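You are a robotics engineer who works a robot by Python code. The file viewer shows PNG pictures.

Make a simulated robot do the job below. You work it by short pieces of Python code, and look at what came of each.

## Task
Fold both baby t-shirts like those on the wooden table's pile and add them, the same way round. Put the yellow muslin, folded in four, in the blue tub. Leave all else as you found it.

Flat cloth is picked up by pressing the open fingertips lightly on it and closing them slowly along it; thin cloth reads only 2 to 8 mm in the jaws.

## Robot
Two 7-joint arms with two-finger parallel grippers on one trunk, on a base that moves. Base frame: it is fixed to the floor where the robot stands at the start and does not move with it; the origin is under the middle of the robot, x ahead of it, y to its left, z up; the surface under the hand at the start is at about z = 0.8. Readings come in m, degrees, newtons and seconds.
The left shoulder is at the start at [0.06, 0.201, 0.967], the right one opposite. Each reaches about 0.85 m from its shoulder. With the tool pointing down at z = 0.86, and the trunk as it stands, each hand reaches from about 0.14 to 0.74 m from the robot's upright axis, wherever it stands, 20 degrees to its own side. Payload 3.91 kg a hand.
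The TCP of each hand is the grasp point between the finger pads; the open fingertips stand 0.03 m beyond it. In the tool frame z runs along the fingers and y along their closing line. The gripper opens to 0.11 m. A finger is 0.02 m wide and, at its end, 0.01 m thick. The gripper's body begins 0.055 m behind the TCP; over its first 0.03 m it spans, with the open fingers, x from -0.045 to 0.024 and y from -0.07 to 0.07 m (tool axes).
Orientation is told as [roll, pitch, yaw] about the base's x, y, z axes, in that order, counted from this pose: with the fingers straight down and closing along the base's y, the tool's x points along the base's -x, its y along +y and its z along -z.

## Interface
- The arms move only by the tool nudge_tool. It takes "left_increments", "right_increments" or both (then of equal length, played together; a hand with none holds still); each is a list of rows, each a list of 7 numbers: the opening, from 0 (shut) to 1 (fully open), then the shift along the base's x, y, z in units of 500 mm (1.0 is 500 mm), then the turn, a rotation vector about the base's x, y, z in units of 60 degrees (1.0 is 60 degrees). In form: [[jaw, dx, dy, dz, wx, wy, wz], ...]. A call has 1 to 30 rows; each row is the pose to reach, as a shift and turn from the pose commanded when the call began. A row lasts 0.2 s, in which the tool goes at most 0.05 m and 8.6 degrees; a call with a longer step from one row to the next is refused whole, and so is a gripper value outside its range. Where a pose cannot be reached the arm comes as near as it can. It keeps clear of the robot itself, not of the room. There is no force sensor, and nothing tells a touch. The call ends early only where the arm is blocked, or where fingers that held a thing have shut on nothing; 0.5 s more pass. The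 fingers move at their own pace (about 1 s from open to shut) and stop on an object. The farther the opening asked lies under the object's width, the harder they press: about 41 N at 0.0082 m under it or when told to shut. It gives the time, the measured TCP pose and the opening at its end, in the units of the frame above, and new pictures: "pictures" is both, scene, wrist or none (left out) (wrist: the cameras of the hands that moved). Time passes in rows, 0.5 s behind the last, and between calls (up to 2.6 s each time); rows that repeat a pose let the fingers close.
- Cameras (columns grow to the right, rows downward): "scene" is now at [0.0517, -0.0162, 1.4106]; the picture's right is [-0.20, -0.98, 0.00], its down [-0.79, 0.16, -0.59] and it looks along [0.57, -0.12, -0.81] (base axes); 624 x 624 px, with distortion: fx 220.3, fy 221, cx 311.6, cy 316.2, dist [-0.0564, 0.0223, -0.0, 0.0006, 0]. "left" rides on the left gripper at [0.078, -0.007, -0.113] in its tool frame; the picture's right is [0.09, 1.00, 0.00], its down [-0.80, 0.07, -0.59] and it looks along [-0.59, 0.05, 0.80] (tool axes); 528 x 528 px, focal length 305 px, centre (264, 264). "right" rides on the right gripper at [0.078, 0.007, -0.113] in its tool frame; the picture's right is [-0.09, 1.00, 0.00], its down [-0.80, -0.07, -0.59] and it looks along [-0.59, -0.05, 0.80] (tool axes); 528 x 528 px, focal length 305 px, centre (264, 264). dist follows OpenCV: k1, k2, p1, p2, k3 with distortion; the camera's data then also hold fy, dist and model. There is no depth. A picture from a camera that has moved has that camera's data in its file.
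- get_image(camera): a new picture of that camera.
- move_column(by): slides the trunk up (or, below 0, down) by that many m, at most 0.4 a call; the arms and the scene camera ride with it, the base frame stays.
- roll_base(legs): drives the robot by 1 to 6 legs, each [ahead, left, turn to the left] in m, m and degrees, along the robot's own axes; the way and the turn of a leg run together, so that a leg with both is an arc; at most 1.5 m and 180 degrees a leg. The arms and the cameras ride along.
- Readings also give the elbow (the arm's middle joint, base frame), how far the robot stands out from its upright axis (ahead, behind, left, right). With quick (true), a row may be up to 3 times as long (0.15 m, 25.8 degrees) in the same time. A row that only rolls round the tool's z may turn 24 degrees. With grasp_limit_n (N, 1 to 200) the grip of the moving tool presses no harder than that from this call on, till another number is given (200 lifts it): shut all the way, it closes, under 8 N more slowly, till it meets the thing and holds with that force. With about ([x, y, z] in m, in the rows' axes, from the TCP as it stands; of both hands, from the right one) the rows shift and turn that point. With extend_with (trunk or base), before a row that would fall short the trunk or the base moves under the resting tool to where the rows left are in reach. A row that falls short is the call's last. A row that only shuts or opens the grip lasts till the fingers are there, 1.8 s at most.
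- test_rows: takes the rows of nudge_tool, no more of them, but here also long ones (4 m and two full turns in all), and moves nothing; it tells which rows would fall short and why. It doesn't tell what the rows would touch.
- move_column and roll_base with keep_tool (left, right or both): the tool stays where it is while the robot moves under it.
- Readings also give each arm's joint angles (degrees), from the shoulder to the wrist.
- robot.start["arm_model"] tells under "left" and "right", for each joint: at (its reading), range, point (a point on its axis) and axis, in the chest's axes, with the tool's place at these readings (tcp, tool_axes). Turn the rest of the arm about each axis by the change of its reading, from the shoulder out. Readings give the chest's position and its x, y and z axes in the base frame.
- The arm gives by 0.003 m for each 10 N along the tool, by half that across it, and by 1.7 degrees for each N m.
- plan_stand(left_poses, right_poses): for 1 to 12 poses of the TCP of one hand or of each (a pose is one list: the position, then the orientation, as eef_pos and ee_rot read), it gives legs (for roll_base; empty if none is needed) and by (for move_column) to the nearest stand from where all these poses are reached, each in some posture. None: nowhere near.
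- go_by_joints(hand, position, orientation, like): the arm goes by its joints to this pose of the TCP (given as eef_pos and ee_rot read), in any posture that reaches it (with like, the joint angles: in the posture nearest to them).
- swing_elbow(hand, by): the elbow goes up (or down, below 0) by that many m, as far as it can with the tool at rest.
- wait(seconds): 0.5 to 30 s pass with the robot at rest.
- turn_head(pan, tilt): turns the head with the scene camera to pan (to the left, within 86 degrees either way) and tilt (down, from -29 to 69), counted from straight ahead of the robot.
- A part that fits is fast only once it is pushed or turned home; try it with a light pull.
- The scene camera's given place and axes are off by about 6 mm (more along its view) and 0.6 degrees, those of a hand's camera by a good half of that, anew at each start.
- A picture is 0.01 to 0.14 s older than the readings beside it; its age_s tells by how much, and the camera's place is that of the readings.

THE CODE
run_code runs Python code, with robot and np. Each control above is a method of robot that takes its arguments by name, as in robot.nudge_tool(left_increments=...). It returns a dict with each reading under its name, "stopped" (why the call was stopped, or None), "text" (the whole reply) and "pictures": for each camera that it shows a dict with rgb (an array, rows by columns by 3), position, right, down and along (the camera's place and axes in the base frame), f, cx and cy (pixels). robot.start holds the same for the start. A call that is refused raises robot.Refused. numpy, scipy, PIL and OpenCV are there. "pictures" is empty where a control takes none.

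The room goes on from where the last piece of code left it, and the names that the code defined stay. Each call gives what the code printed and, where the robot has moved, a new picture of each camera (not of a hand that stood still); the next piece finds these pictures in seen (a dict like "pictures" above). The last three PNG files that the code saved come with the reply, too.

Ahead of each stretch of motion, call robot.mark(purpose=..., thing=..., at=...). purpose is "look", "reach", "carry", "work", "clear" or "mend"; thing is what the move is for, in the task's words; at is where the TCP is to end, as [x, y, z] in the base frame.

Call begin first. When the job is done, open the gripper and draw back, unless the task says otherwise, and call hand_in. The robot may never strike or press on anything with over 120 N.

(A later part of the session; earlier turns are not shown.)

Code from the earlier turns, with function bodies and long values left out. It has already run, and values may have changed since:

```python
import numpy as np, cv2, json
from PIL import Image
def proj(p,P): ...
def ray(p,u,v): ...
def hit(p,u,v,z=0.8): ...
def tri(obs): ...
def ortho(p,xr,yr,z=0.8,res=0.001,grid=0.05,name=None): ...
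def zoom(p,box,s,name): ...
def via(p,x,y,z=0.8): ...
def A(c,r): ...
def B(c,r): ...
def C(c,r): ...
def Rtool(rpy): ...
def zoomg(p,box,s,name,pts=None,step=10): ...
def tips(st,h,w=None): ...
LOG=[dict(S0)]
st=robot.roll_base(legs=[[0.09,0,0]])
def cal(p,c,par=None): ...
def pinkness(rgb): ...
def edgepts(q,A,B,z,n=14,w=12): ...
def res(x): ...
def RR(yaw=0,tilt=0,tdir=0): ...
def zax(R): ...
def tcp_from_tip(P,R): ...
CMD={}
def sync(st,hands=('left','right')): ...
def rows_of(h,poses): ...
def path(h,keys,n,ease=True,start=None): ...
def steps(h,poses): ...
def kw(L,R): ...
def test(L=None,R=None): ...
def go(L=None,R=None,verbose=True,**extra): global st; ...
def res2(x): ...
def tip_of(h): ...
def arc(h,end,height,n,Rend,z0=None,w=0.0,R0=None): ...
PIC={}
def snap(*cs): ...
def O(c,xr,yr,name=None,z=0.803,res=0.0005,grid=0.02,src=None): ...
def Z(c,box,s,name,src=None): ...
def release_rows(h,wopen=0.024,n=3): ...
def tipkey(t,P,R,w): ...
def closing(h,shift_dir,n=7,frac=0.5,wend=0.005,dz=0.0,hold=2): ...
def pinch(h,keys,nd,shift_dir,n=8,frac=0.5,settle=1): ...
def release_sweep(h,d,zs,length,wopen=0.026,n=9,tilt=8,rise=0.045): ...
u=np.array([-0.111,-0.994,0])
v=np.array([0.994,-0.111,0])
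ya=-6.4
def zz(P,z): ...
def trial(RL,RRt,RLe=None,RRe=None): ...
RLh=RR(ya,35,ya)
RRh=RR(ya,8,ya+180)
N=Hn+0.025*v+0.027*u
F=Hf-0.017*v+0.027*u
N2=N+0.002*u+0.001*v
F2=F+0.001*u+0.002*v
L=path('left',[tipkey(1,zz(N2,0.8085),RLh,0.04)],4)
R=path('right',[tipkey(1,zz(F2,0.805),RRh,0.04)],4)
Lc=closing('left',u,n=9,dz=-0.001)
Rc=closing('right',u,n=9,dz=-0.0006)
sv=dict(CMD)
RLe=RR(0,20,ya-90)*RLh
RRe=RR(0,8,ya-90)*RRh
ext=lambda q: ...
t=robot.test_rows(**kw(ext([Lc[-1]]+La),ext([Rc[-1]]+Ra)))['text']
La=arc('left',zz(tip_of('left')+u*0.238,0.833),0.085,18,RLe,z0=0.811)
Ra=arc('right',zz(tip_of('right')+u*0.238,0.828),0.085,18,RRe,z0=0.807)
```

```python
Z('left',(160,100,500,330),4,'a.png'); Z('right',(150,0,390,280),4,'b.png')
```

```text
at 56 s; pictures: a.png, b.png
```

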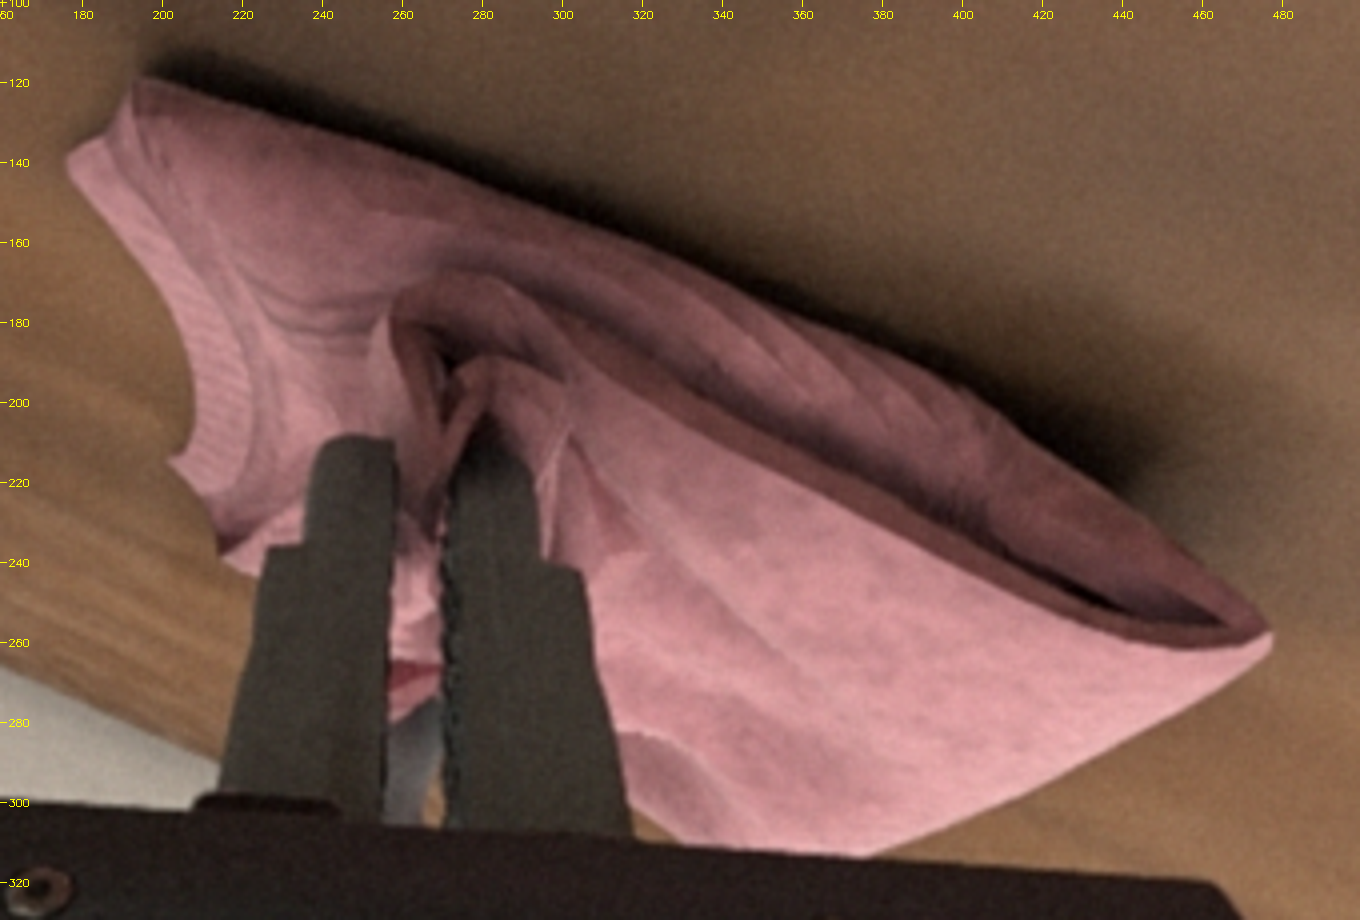

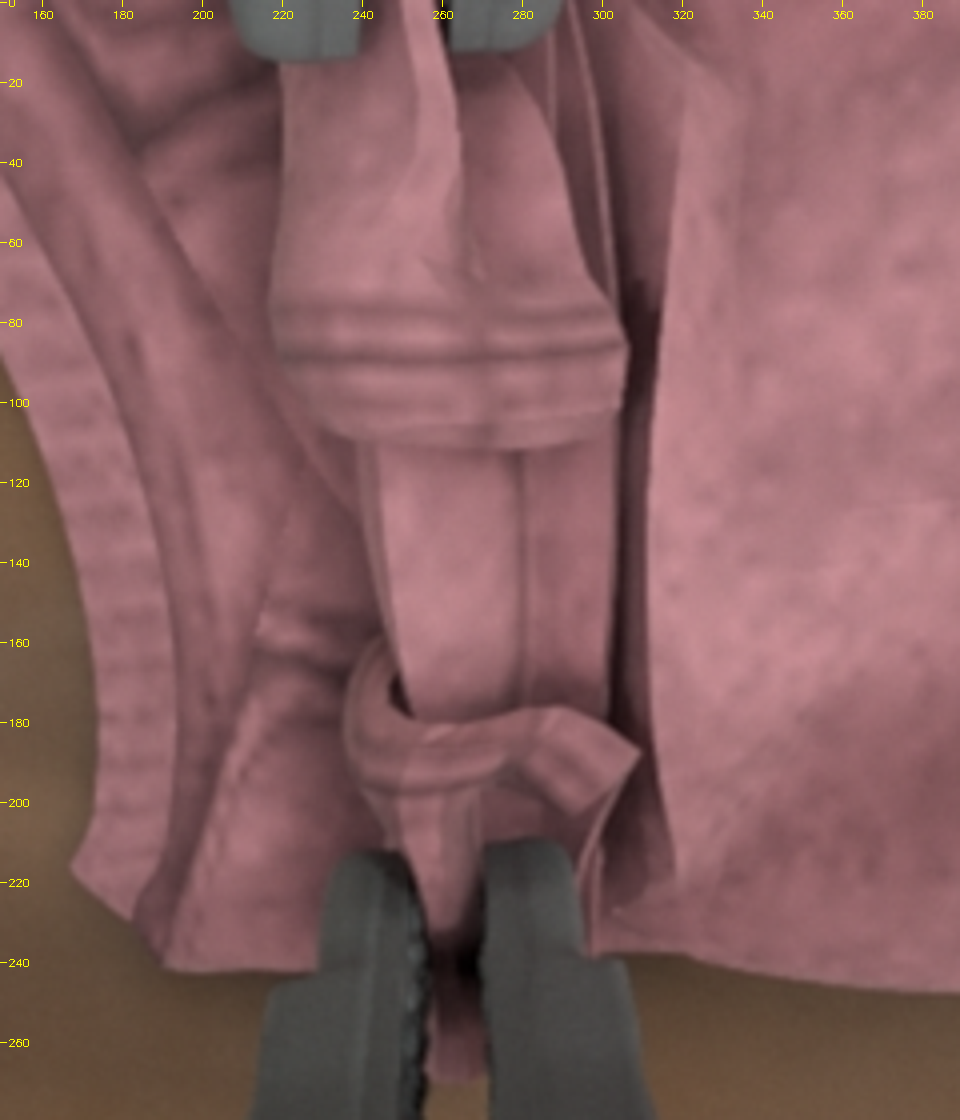

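```python
def low_off(R):  # how far the lowest edge of a fingertip lies under its pad tip's middle
    return 0.01*abs(R.apply([1,0,0.])[2])
def release_sweep2(h,d,z0,z1,length,wopen=0.03,n=10,rise=0.05,R1=None):
    c=CMD[h]; d=np.array(d,float); R1=R1 or c['R']
    y=c['R'].apply([0,1,0.]); y=y if y@d>0 else -y
    w0=st[h+'_gripper_width']
    rows=[(c['p']+y*(w-w0)/2,c['R'],w) for w in((wopen+w0)/2,wopen)]
    t0=tip_of(h)-y*w0/2
    y1=R1.apply([0,1,0.]); y1=y1 if y1@d>0 else -y1
    def pose(s,z):
        P=t0+d*s; P[2]=z+low_off(R1)+0.006*abs(y1[2])-0.001
        return tcp_from_tip(P+y1*wopen/2,R1)
    keys=[(0.2,pose(0.007,z0),R1,wopen),(0.72,pose(length,z1),R1,wopen),(1,pose(length+0.008,z1+rise),R1,wopen)]
    return rows+path(h,keys,n+3,start=rows[-1],ease=False)
L=release_sweep2('left',u,0.822,0.818,0.058,wopen=0.028); R=release_sweep2('right',u,0.823,0.819,0.058,wopen=0.03)
test(L,R)
robot.mark(purpose="clear",thing="pink baby t-shirt",at=list(map(float,R[-1][0])))
go(L,R); snap()
Z('left',(160,40,528,330),3.5,'a.png'); O('right',(0.48,0.72),(-0.38,-0.1),'b.png',res=0.0003,z=0.815);
```

```text
left max step (0.0191, np.float64(0.0))
right max step (0.0191, np.float64(0.0))
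every row is in reach
left pos [0.527, -0.3263, 0.9023] err mm [-1.2 -0.8  0.7] rot [-23.6, -32.6, 7.1] w 0.0283 q [-59.4, 64.3, 1.8, 69.2, -50.6, 37.2, 93.0]
right pos [0.639, -0.345, 0.9015] err mm [-1.5  0.4  0.8] rot [-7.9, 7.7, -7.5] w 0.0302 q [-12.6, 45.2, -37.6, 65.6, -2.6, 76.9, -7.1]
at 60 s; pictures: scene, right, left, a.png, b.png
```

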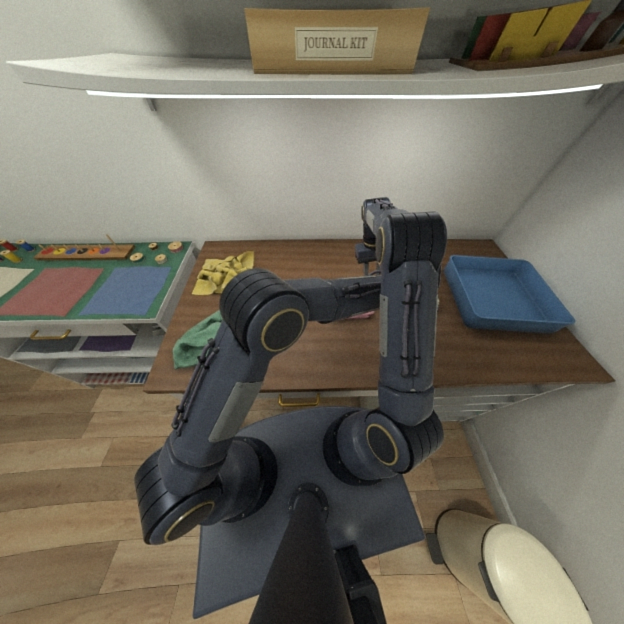

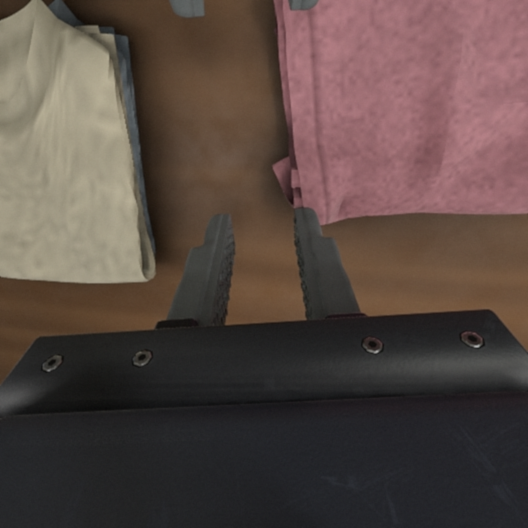

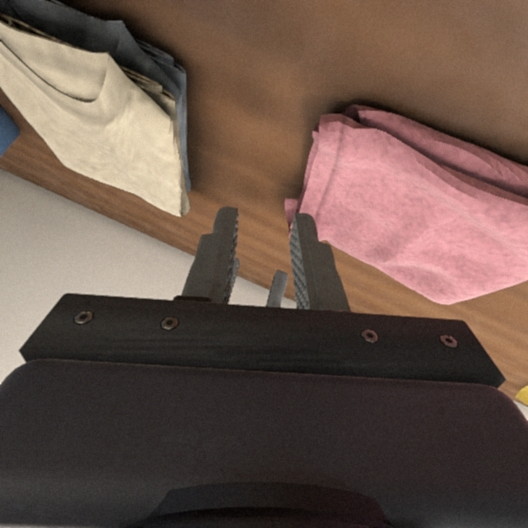

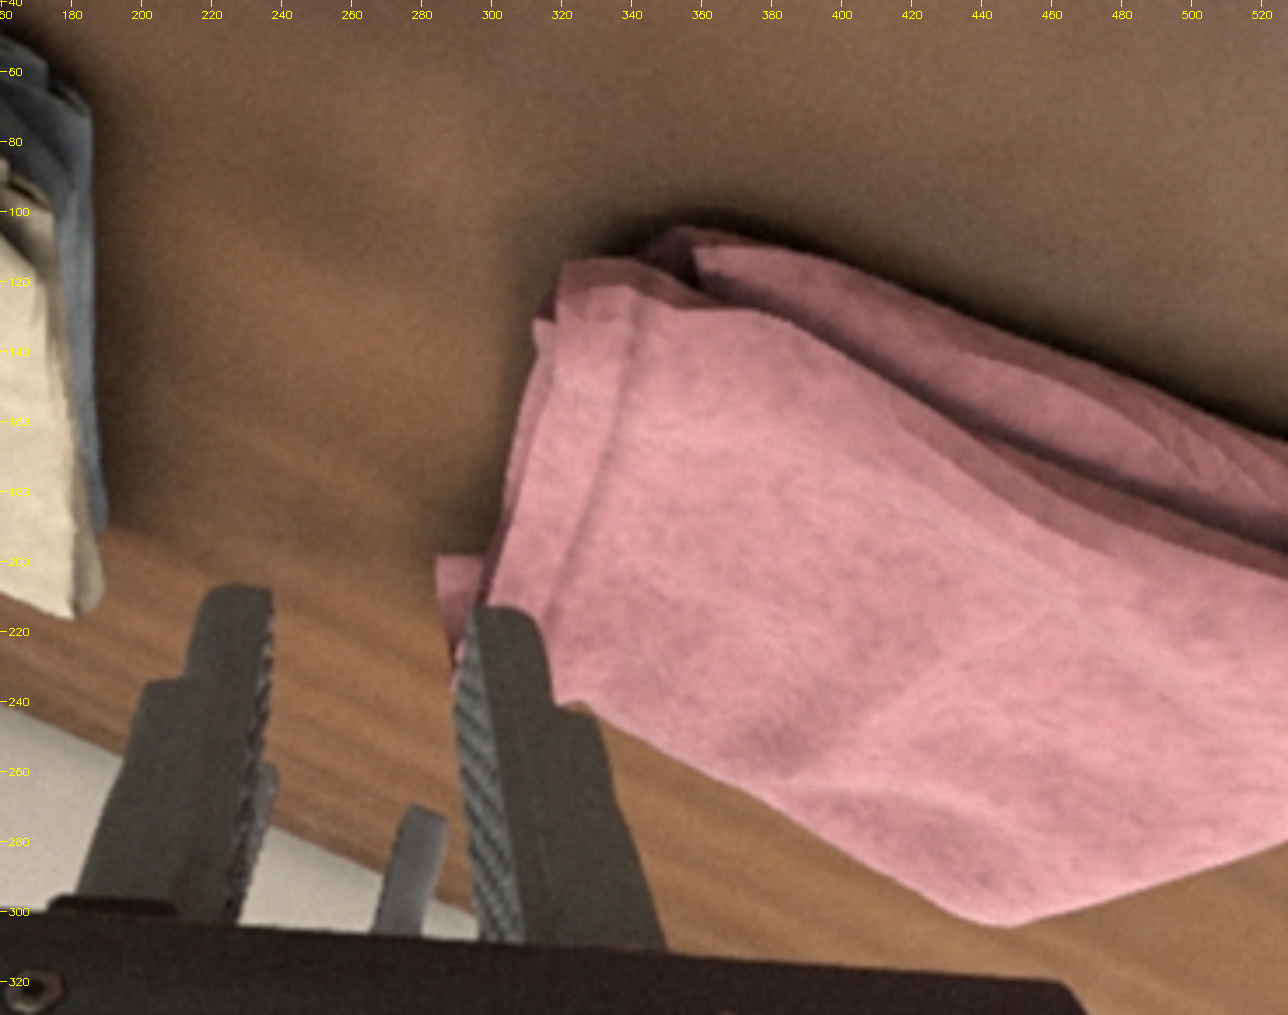

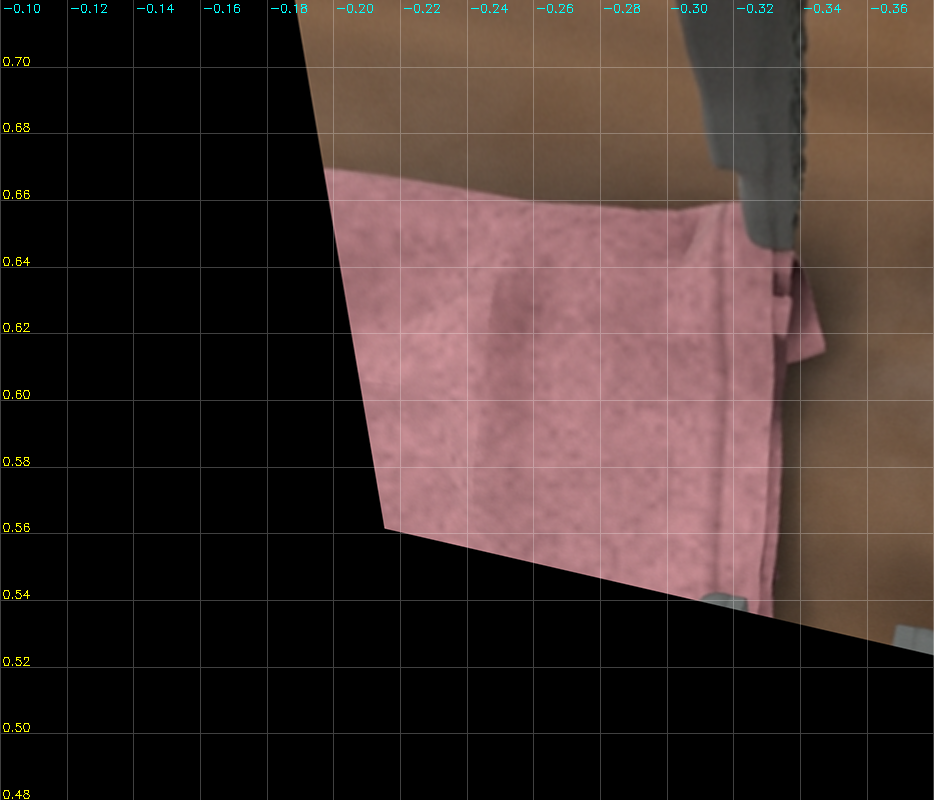

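```python
PILEPICS=[cal(PIC['left'],'left'),cal(PIC['right'],'right')]
Z('left',(0,0,220,240),4.5,'a.png')
Rg=RR(ya,30,ya-90)
L=path('left',[(0.3,[0.515,-0.2,0.94],RR(0,8,ya-90)*RR(ya,27,ya),0.04),(1,[0.50,0.22,0.99],RR(0,0,0),0.07)],18)
R=path('right',[(0.2,CMD['right']['p']+[0,0.01,0.01],CMD['right']['R'],0.035),tipkey(1,[0.60,-0.185,0.865],Rg,0.07)],18)
test(L,R)
```

```text
left max step (0.0395, np.float64(2.97))
right max step (0.0163, np.float64(1.99))
every row is in reach
at 60 s; pictures: scene, a.png
```

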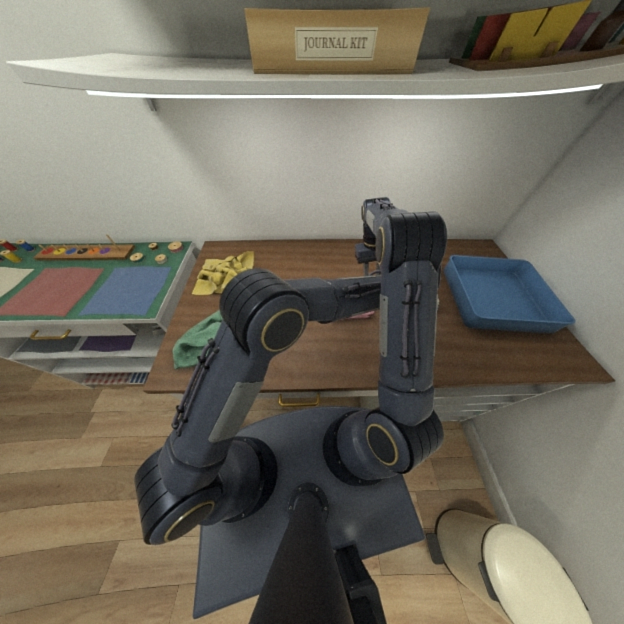

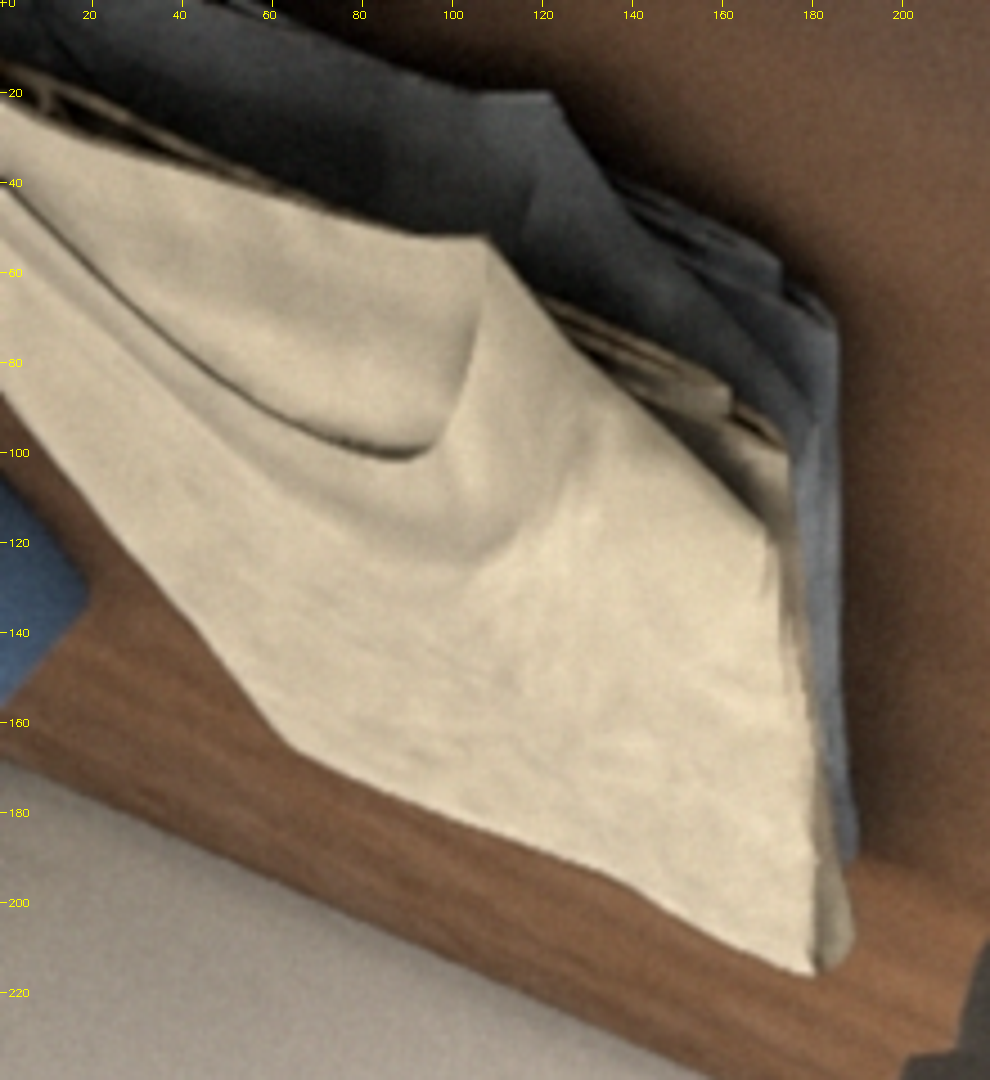

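```python
robot.mark(purpose="reach",thing="pink baby t-shirt",at=list(map(float,R[-1][0])))
go(L,R); snap()
O('right',(0.48,0.72),(-0.38,-0.1),'b.png',res=0.0003,z=0.815); O('scene',(0.33,0.88),(-0.65,0.0),'c.png',res=0.0006,grid=0.05,z=0.815);
```

```text
left pos [0.4991, 0.2198, 0.9909] err mm [-0.9 -0.2  0.9] rot [-0.1, -0.1, -0.2] w 0.0703 q [-7.4, 9.8, 3.1, 100.9, -21.1, 73.9, 17.0]
right pos [0.6006, -0.1703, 0.8912] err mm [-1.   0.3  1.1] rot [-29.9, 0.1, -6.5] w 0.0701 q [-46.0, 53.1, -44.9, 82.7, -14.3, 69.6, 24.2]
at 65 s; pictures: scene, right, left, b.png, c.png
```

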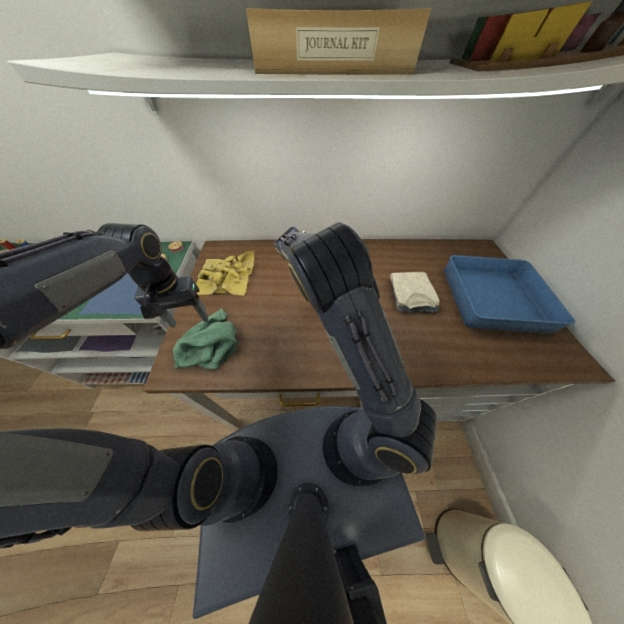

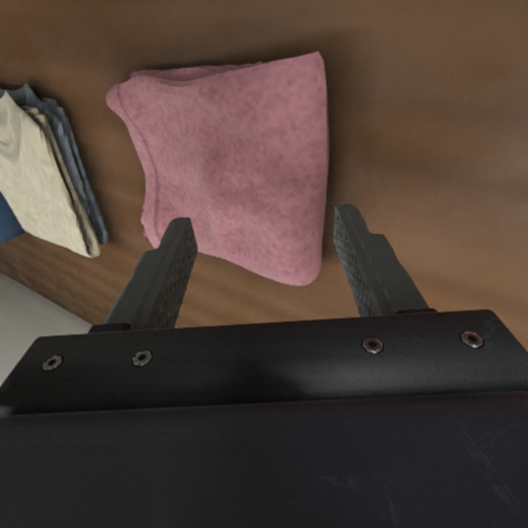

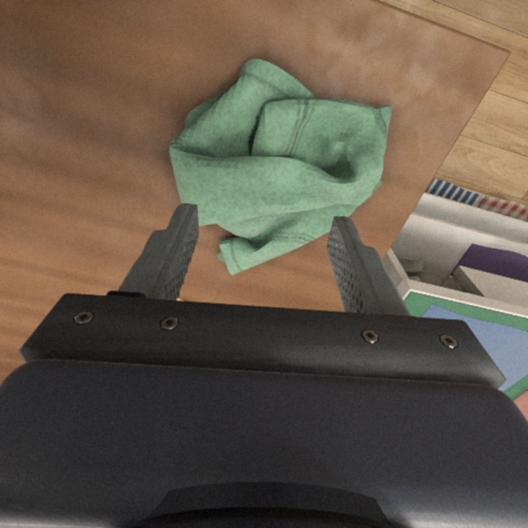

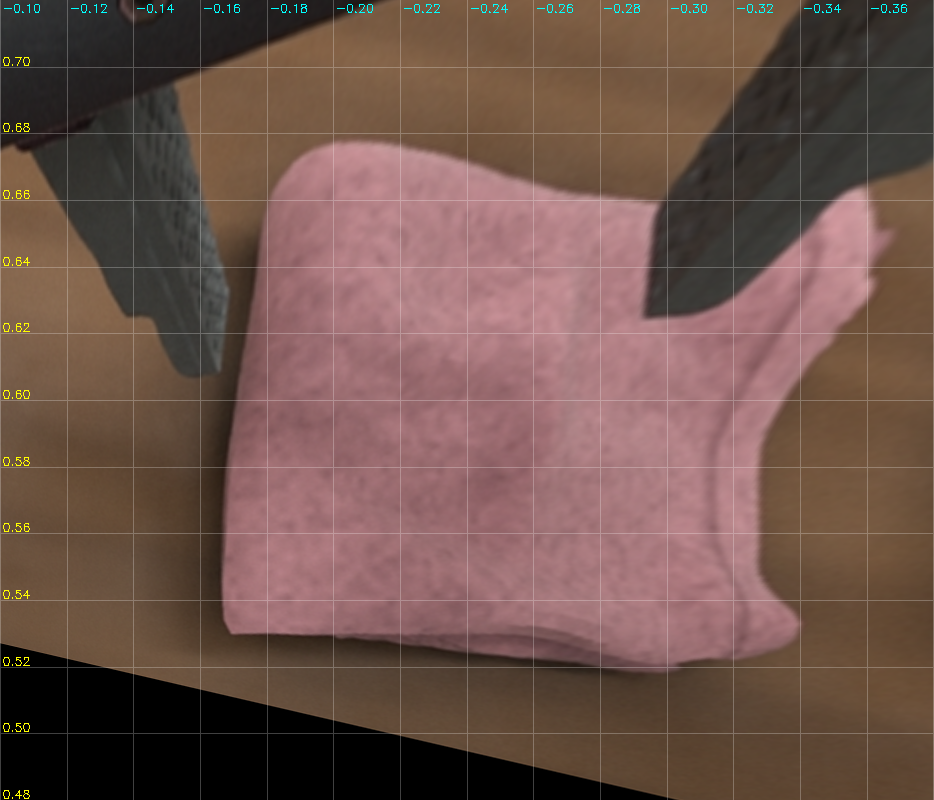

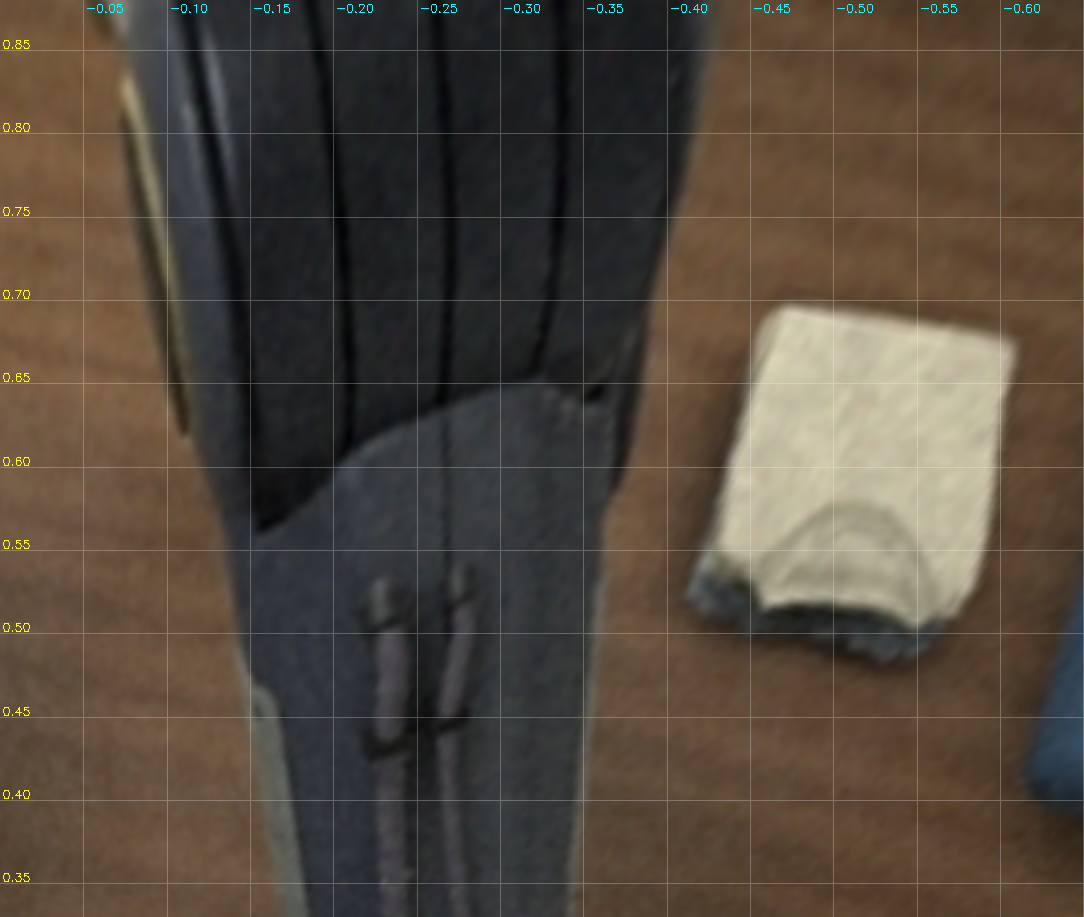

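```python
def tcp_from_pad(P,R,w,d):
    """TCP so that the tip of the pad on the -d side is at P"""
    y=R.apply([0,1,0.]); y=y if y@np.array(d)>0 else -y
    return tcp_from_tip(np.array(P,float)+y*w/2,R)
Rg=RR(ya,28,ya-90); C0=np.array([0.601,-0.171,0])
zl=0.8065
R=path('right',[(0.45,tcp_from_pad(zz(C0-0.014*u,0.822),Rg,0.052,u),Rg,0.052),(0.7,tcp_from_pad(zz(C0-0.009*u,zl),Rg,0.052,u),Rg,0.052),(1,tcp_from_pad(zz(C0+0.008*u,zl),Rg,0.052,u),Rg,0.052)],8)
robot.mark(purpose="reach",thing="pink baby t-shirt",at=list(map(float,R[-1][0])))
go(None,R); snap('right'); Z('right',(130,80,400,330),4,'a.png')
```

```text
right pos [0.5978, -0.1878, 0.8452] err mm [-1.3  0.4  0.9] rot [-27.9, 0.1, -6.5] w 0.0522 q [-42.3, 54.9, -43.6, 86.9, -13.5, 61.1, 24.4]
at 67 s; pictures: scene, right, a.png
```

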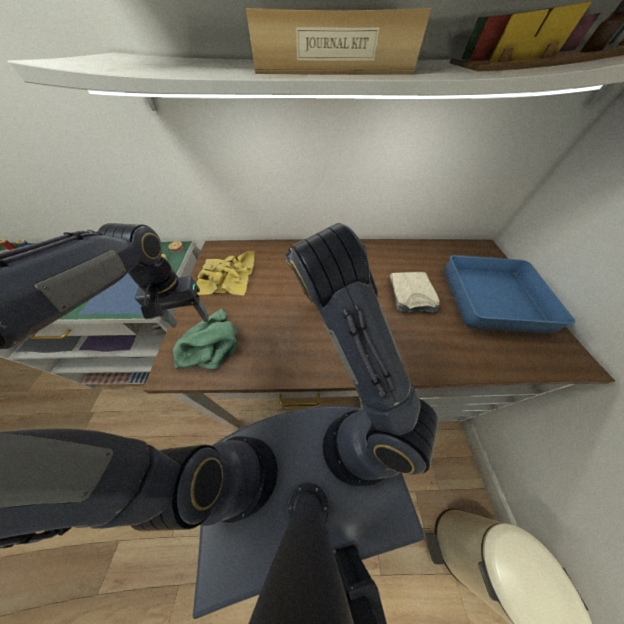

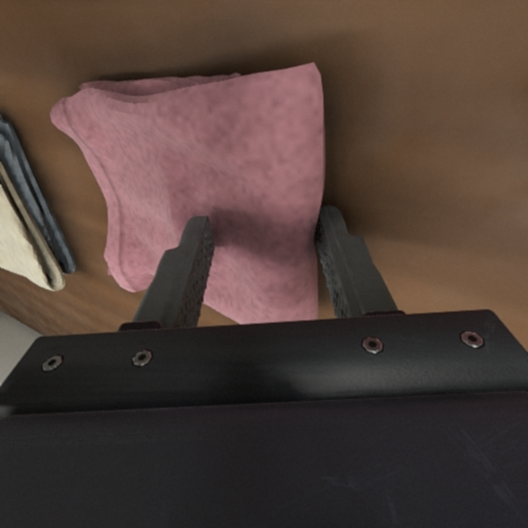

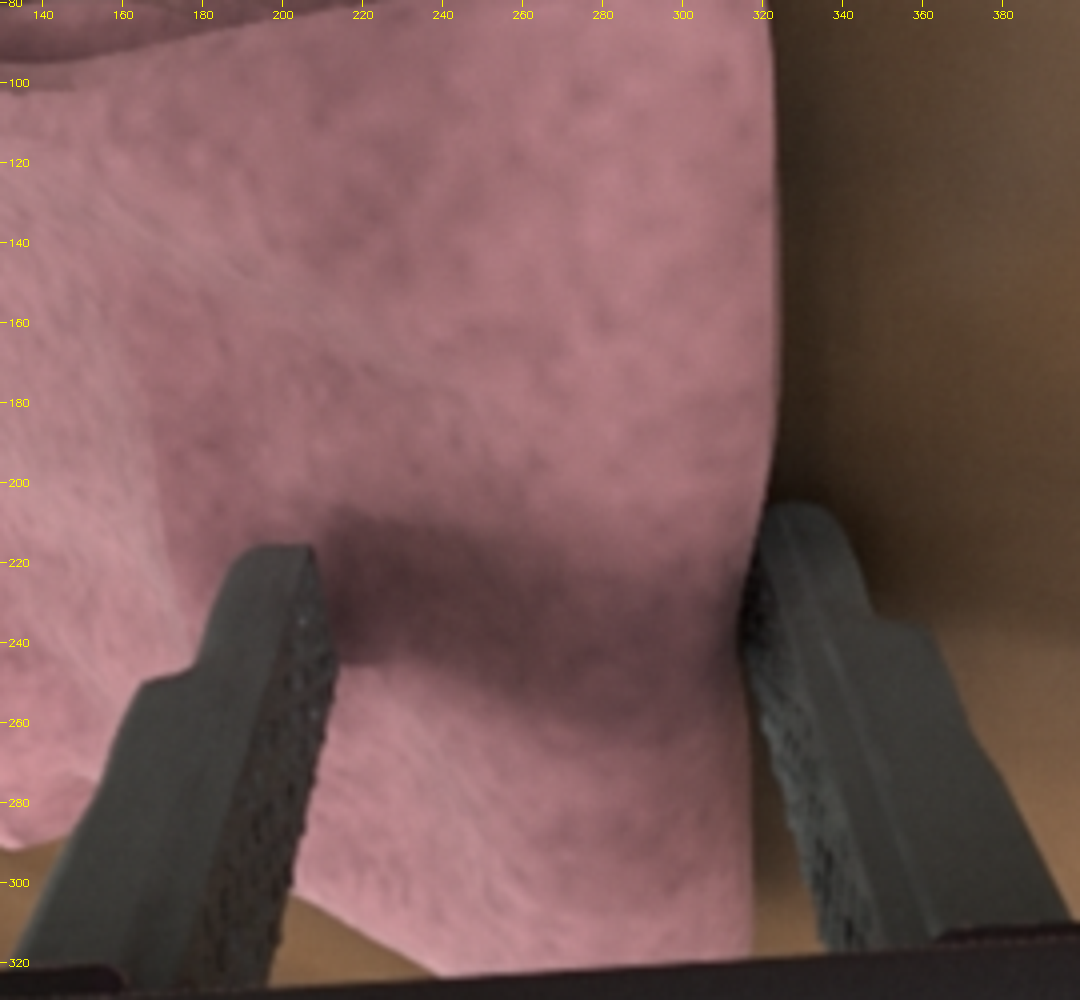

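```python
Rg2=RR(ya,15,ya-90); P0=C0+0.008*u
R=path('right',[(1,tcp_from_pad(zz(P0,0.8035),Rg2,0.046,u),Rg2,0.046)],3,ease=False)
for w in list(np.linspace(0.046,0,11)[1:])+[0,0]:
    we=max(w,0.012); z=np.interp(we,[0.012,0.032],[0.807,0.8035])
    R.append((tcp_from_pad(zz(P0,z),Rg2,we,u),Rg2,w))
robot.mark(purpose="work",thing="pink baby t-shirt",at=list(map(float,R[-1][0])))
go(None,R); snap('right'); Z('right',(130,80,400,330),4,'a.png')
```

```text
right pos [0.599, -0.1775, 0.8385] err mm [-1.3 -0.2  1.9] rot [-15.4, 0.1, -6.5] w 0.0078 q [-36.9, 49.2, -38.3, 89.0, -7.9, 56.3, 19.4]
at 75 s; pictures: scene, right, a.png
```

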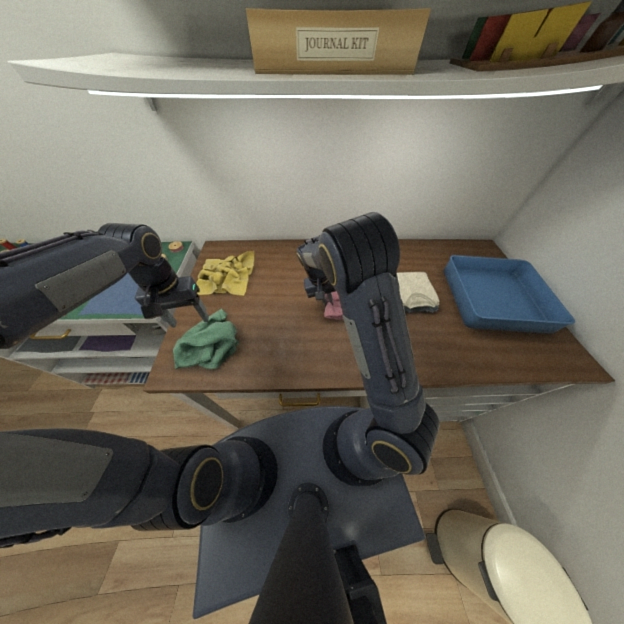

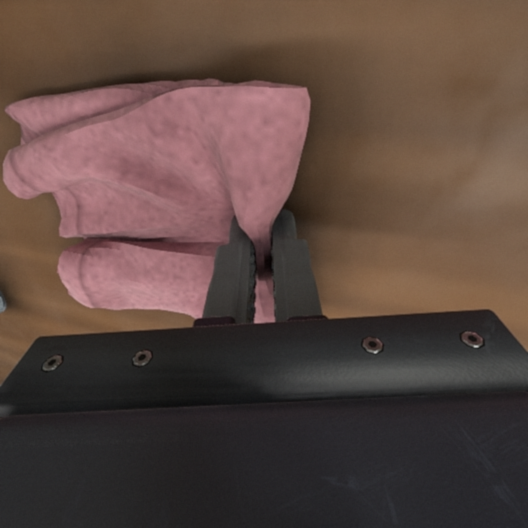

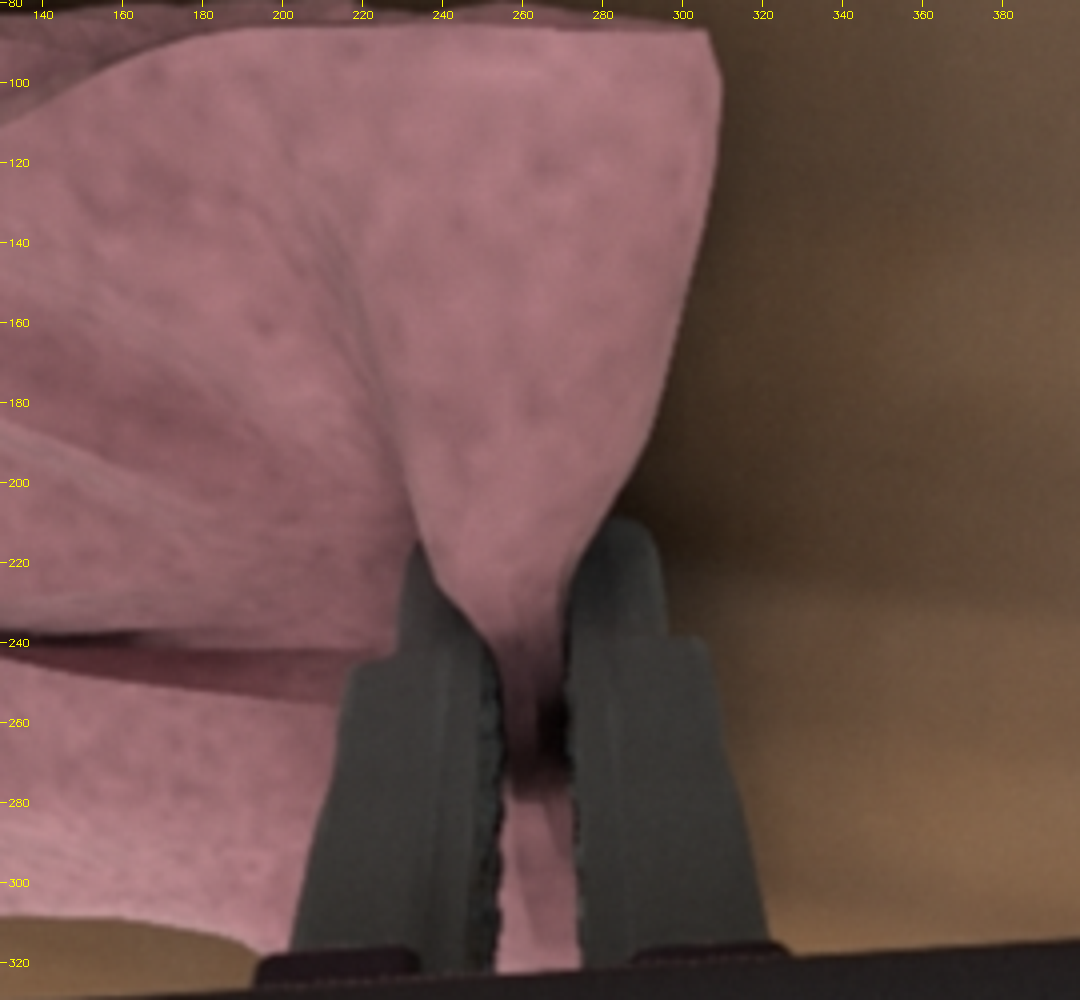

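```python
t0=tip_of('right')
R=path('right',[tipkey(0.25,[0.594,-0.215,0.895],RR(ya,12,ya-90),0),tipkey(0.5,[0.58,-0.28,0.985],RR(ya+12,3,ya-90),0),tipkey(1,[0.515,-0.44,1.015],RR(80,0,170),0)],24)
test(None,R)
robot.mark(purpose="carry",thing="pink baby t-shirt",at=list(map(float,R[-1][0])))
go(None,R); snap(); Z('scene',(320,200,480,340),6,'a.png')
```

```text
right max step (0.026, np.float64(7.61))
every row is in reach
right pos [0.5132, -0.4404, 1.0445] err mm [-1.8 -0.4  0.5] rot [0.2, 0.2, 80.0] w 0.0067 q [-4.4, 13.5, -30.5, 74.8, -11.5, 85.0, -104.8]
at 81 s; pictures: scene, right, a.png
```

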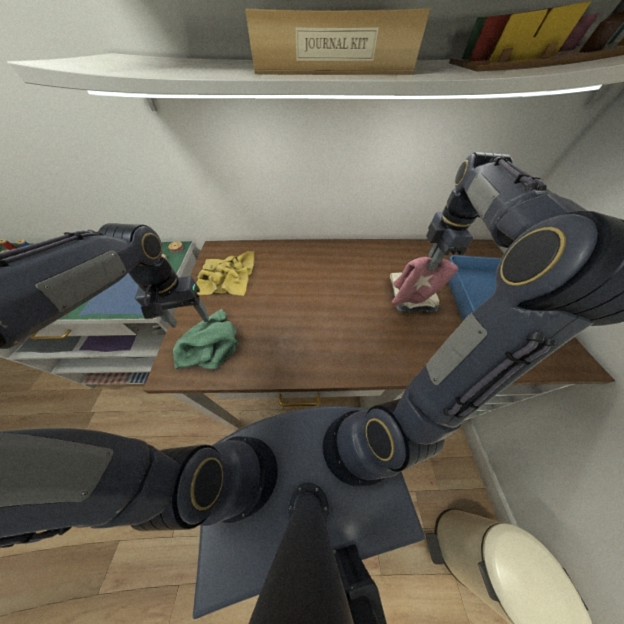

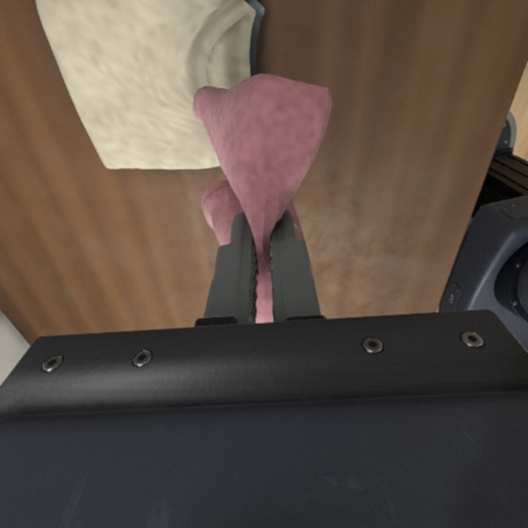

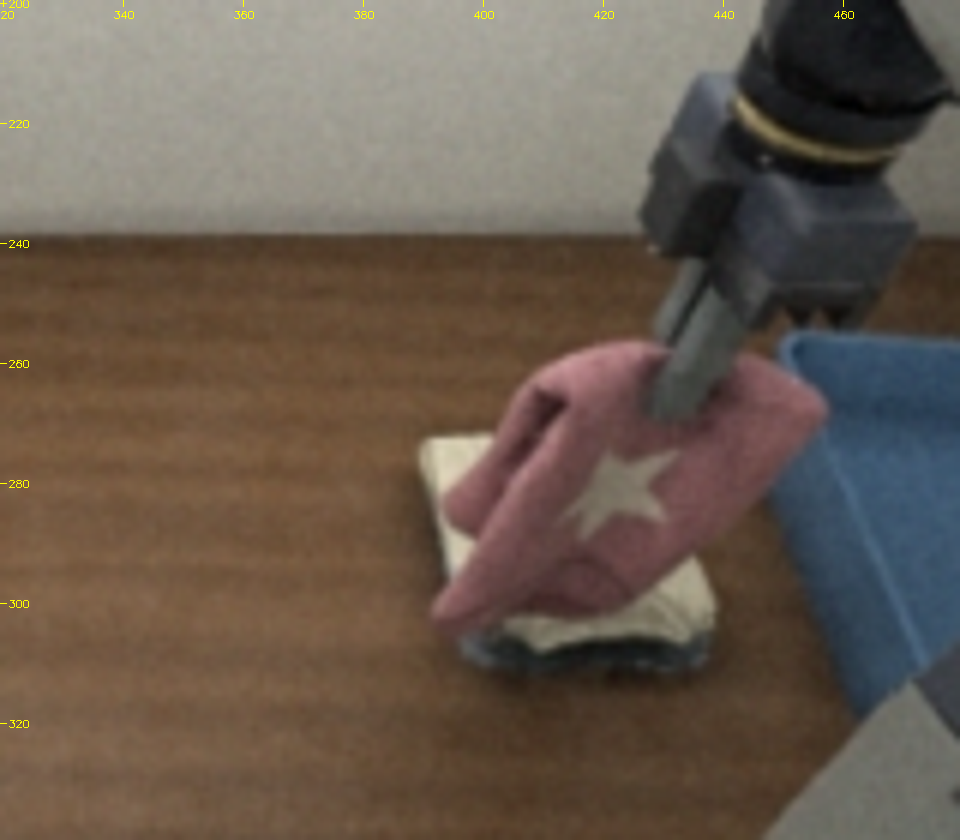

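```python
qs,qr=cal(PIC['scene'],'scene'),cal(PIC['right'],'right')
print('hem left',tri([(qs,394,285),(qr,207,195)]))
print('crease right',tri([(qs,457,267),(qr,328,90)]))
for z in (0.86,0.88): print(z,'collar-left',hit(qs,392,303,z),'right',hit(qs,422,301,z),'hem right',hit(qr,200,98,z))
# pile corners
r0,r1=cal(LOG[0]['right'],'right'),cal(LOG[1]['right'],'right')
print('far left',tri([(r0,78,281),(r1,41,216),(qr,218,168)][:2]))
print('far right',tri([(qr,106,168),(cal(LOG[2]['scene'],'scene'),425,272.5)]))
print('collar tip',tri([(PILEPICS[0],107,52),(r0,4,138)]),tri([(PILEPICS[0],107,52),(qr,258,10)]))
a=ortho(qr,(0.44,0.74),(-0.64,-0.36),z=0.835,res=0.0004,grid=0.02); b=ortho(PILEPICS[1],(0.44,0.74),(-0.64,-0.36),z=0.835,res=0.0004,grid=0.02)
Image.fromarray(np.hstack([a,b])).save('b.png'); Z('right',(20,0,360,300),3,'a.png')
```

```text
hem left (array([ 0.5789, -0.4105,  0.8735]), [array([0.6, 0.8]), array([-2.5,  2.7])])
crease right (array([ 0.4779, -0.4945,  1.0335]), [array([0.7, 0.3]), array([-4.1,  5.2])])
0.86 collar-left [ 0.5195 -0.3782  0.86  ] right [ 0.5068 -0.4827  0.86  ] hem right [ 0.5537 -0.4903  0.86  ]
0.88 collar-left [ 0.5058 -0.3653  0.88  ] right [ 0.4935 -0.4662  0.88  ] hem right [ 0.5497 -0.492   0.88  ]
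far left (array([ 0.6792, -0.4554,  0.8308]), [array([-0.,  0.]), array([ 0., -0.])])
far right (array([ 0.5834, -0.4832,  0.9493]), [array([ 32., -23.]), array([-2.9, -7. ])])
collar tip (array([ 0.5076, -0.4479,  0.8309]), [array([1.2, 0.3]), array([-0.8, -0.1])]) (array([ 0.5164, -0.5158,  0.7951]), [array([-49.4, -46.7]), array([-20.5,  37.1])])
at 81 s; pictures: b.png, a.png
```

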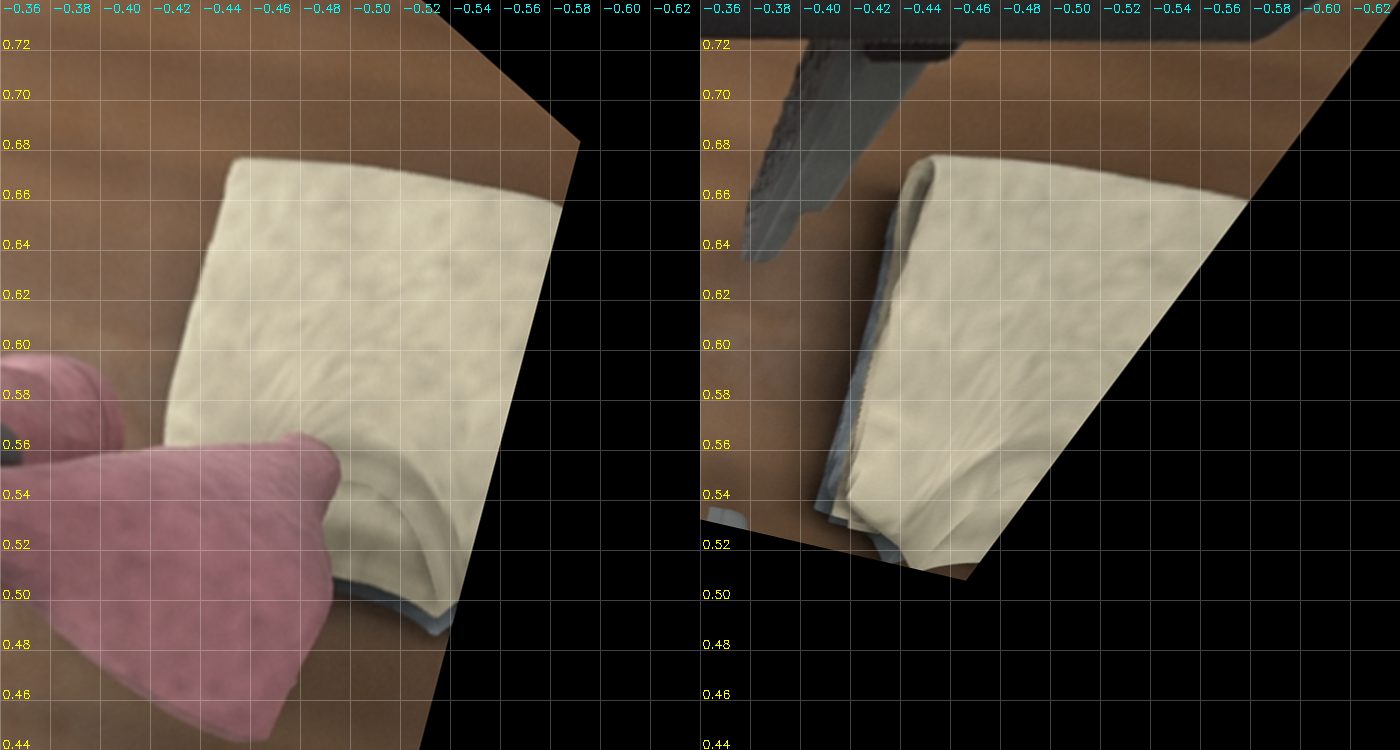

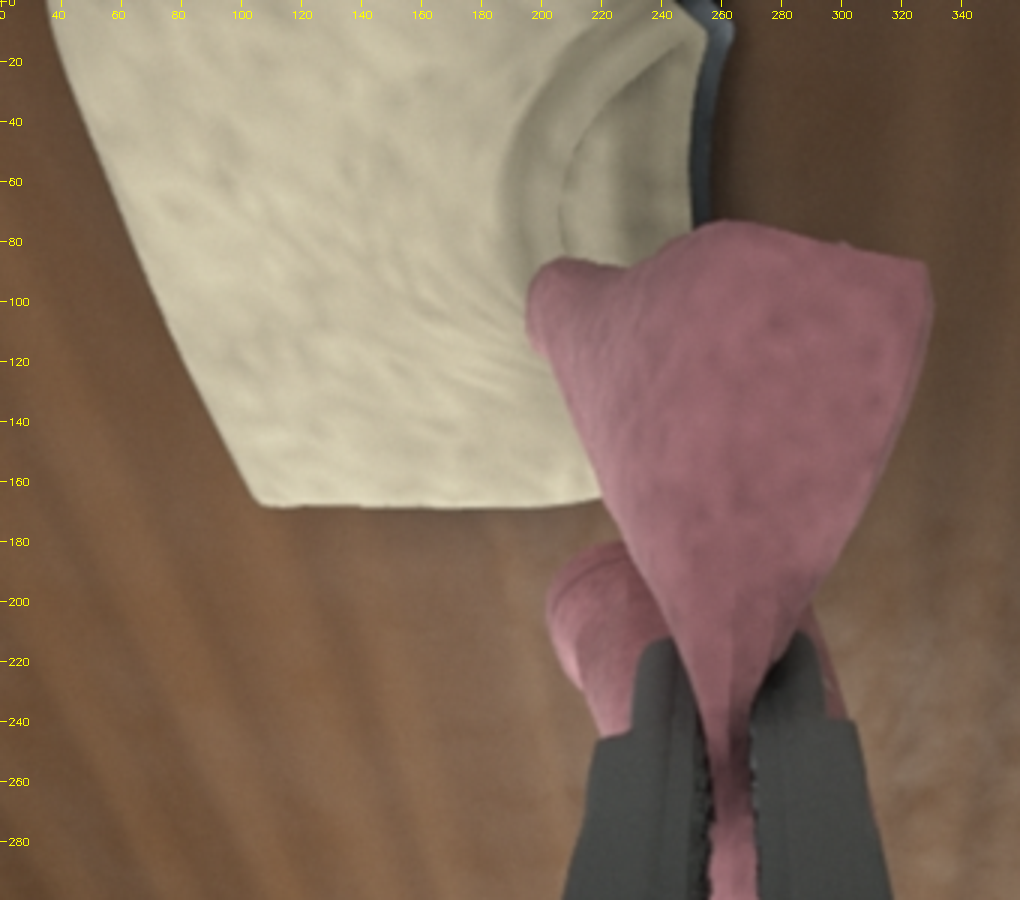

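```python
PC=np.array([0.503,-0.492,0.833]); pe=np.array([0.985,-0.171,0]); pl=np.array([0.171,0.985,0])
def PP(s,h,l=0): return PC+pe*s+pl*l+[0,0,h]
R=path('right',[tipkey(1,PP(0.045,0.160),RR(80,36,170),0)],8)
test(None,R)
robot.mark(purpose="carry",thing="pink baby t-shirt",at=list(map(float,R[-1][0])))
go(None,R); snap(); Z('scene',(320,200,480,340),6,'a.png')
```

```text
right max step (0.0128, np.float64(5.46))
right hand would fall short: row 6, 7, 8 (row 6: joint 6 at its end (1 is at the shoulder); short by 0.011 m and 5.0 degrees; the last pose is in reach with the trunk moved by 0.15 m; with extend_with the robot looks for a place from which the rows are in reach)
right pos [0.5463, -0.482, 1.0277] err mm [-17.8  20.7  11.2] rot [23.9, 0.4, 79.9] w 0.0067 q [7.6, 40.7, -38.2, 40.1, -3.3, 114.7, -117.3]
at 84 s; pictures: scene, right, a.png
```

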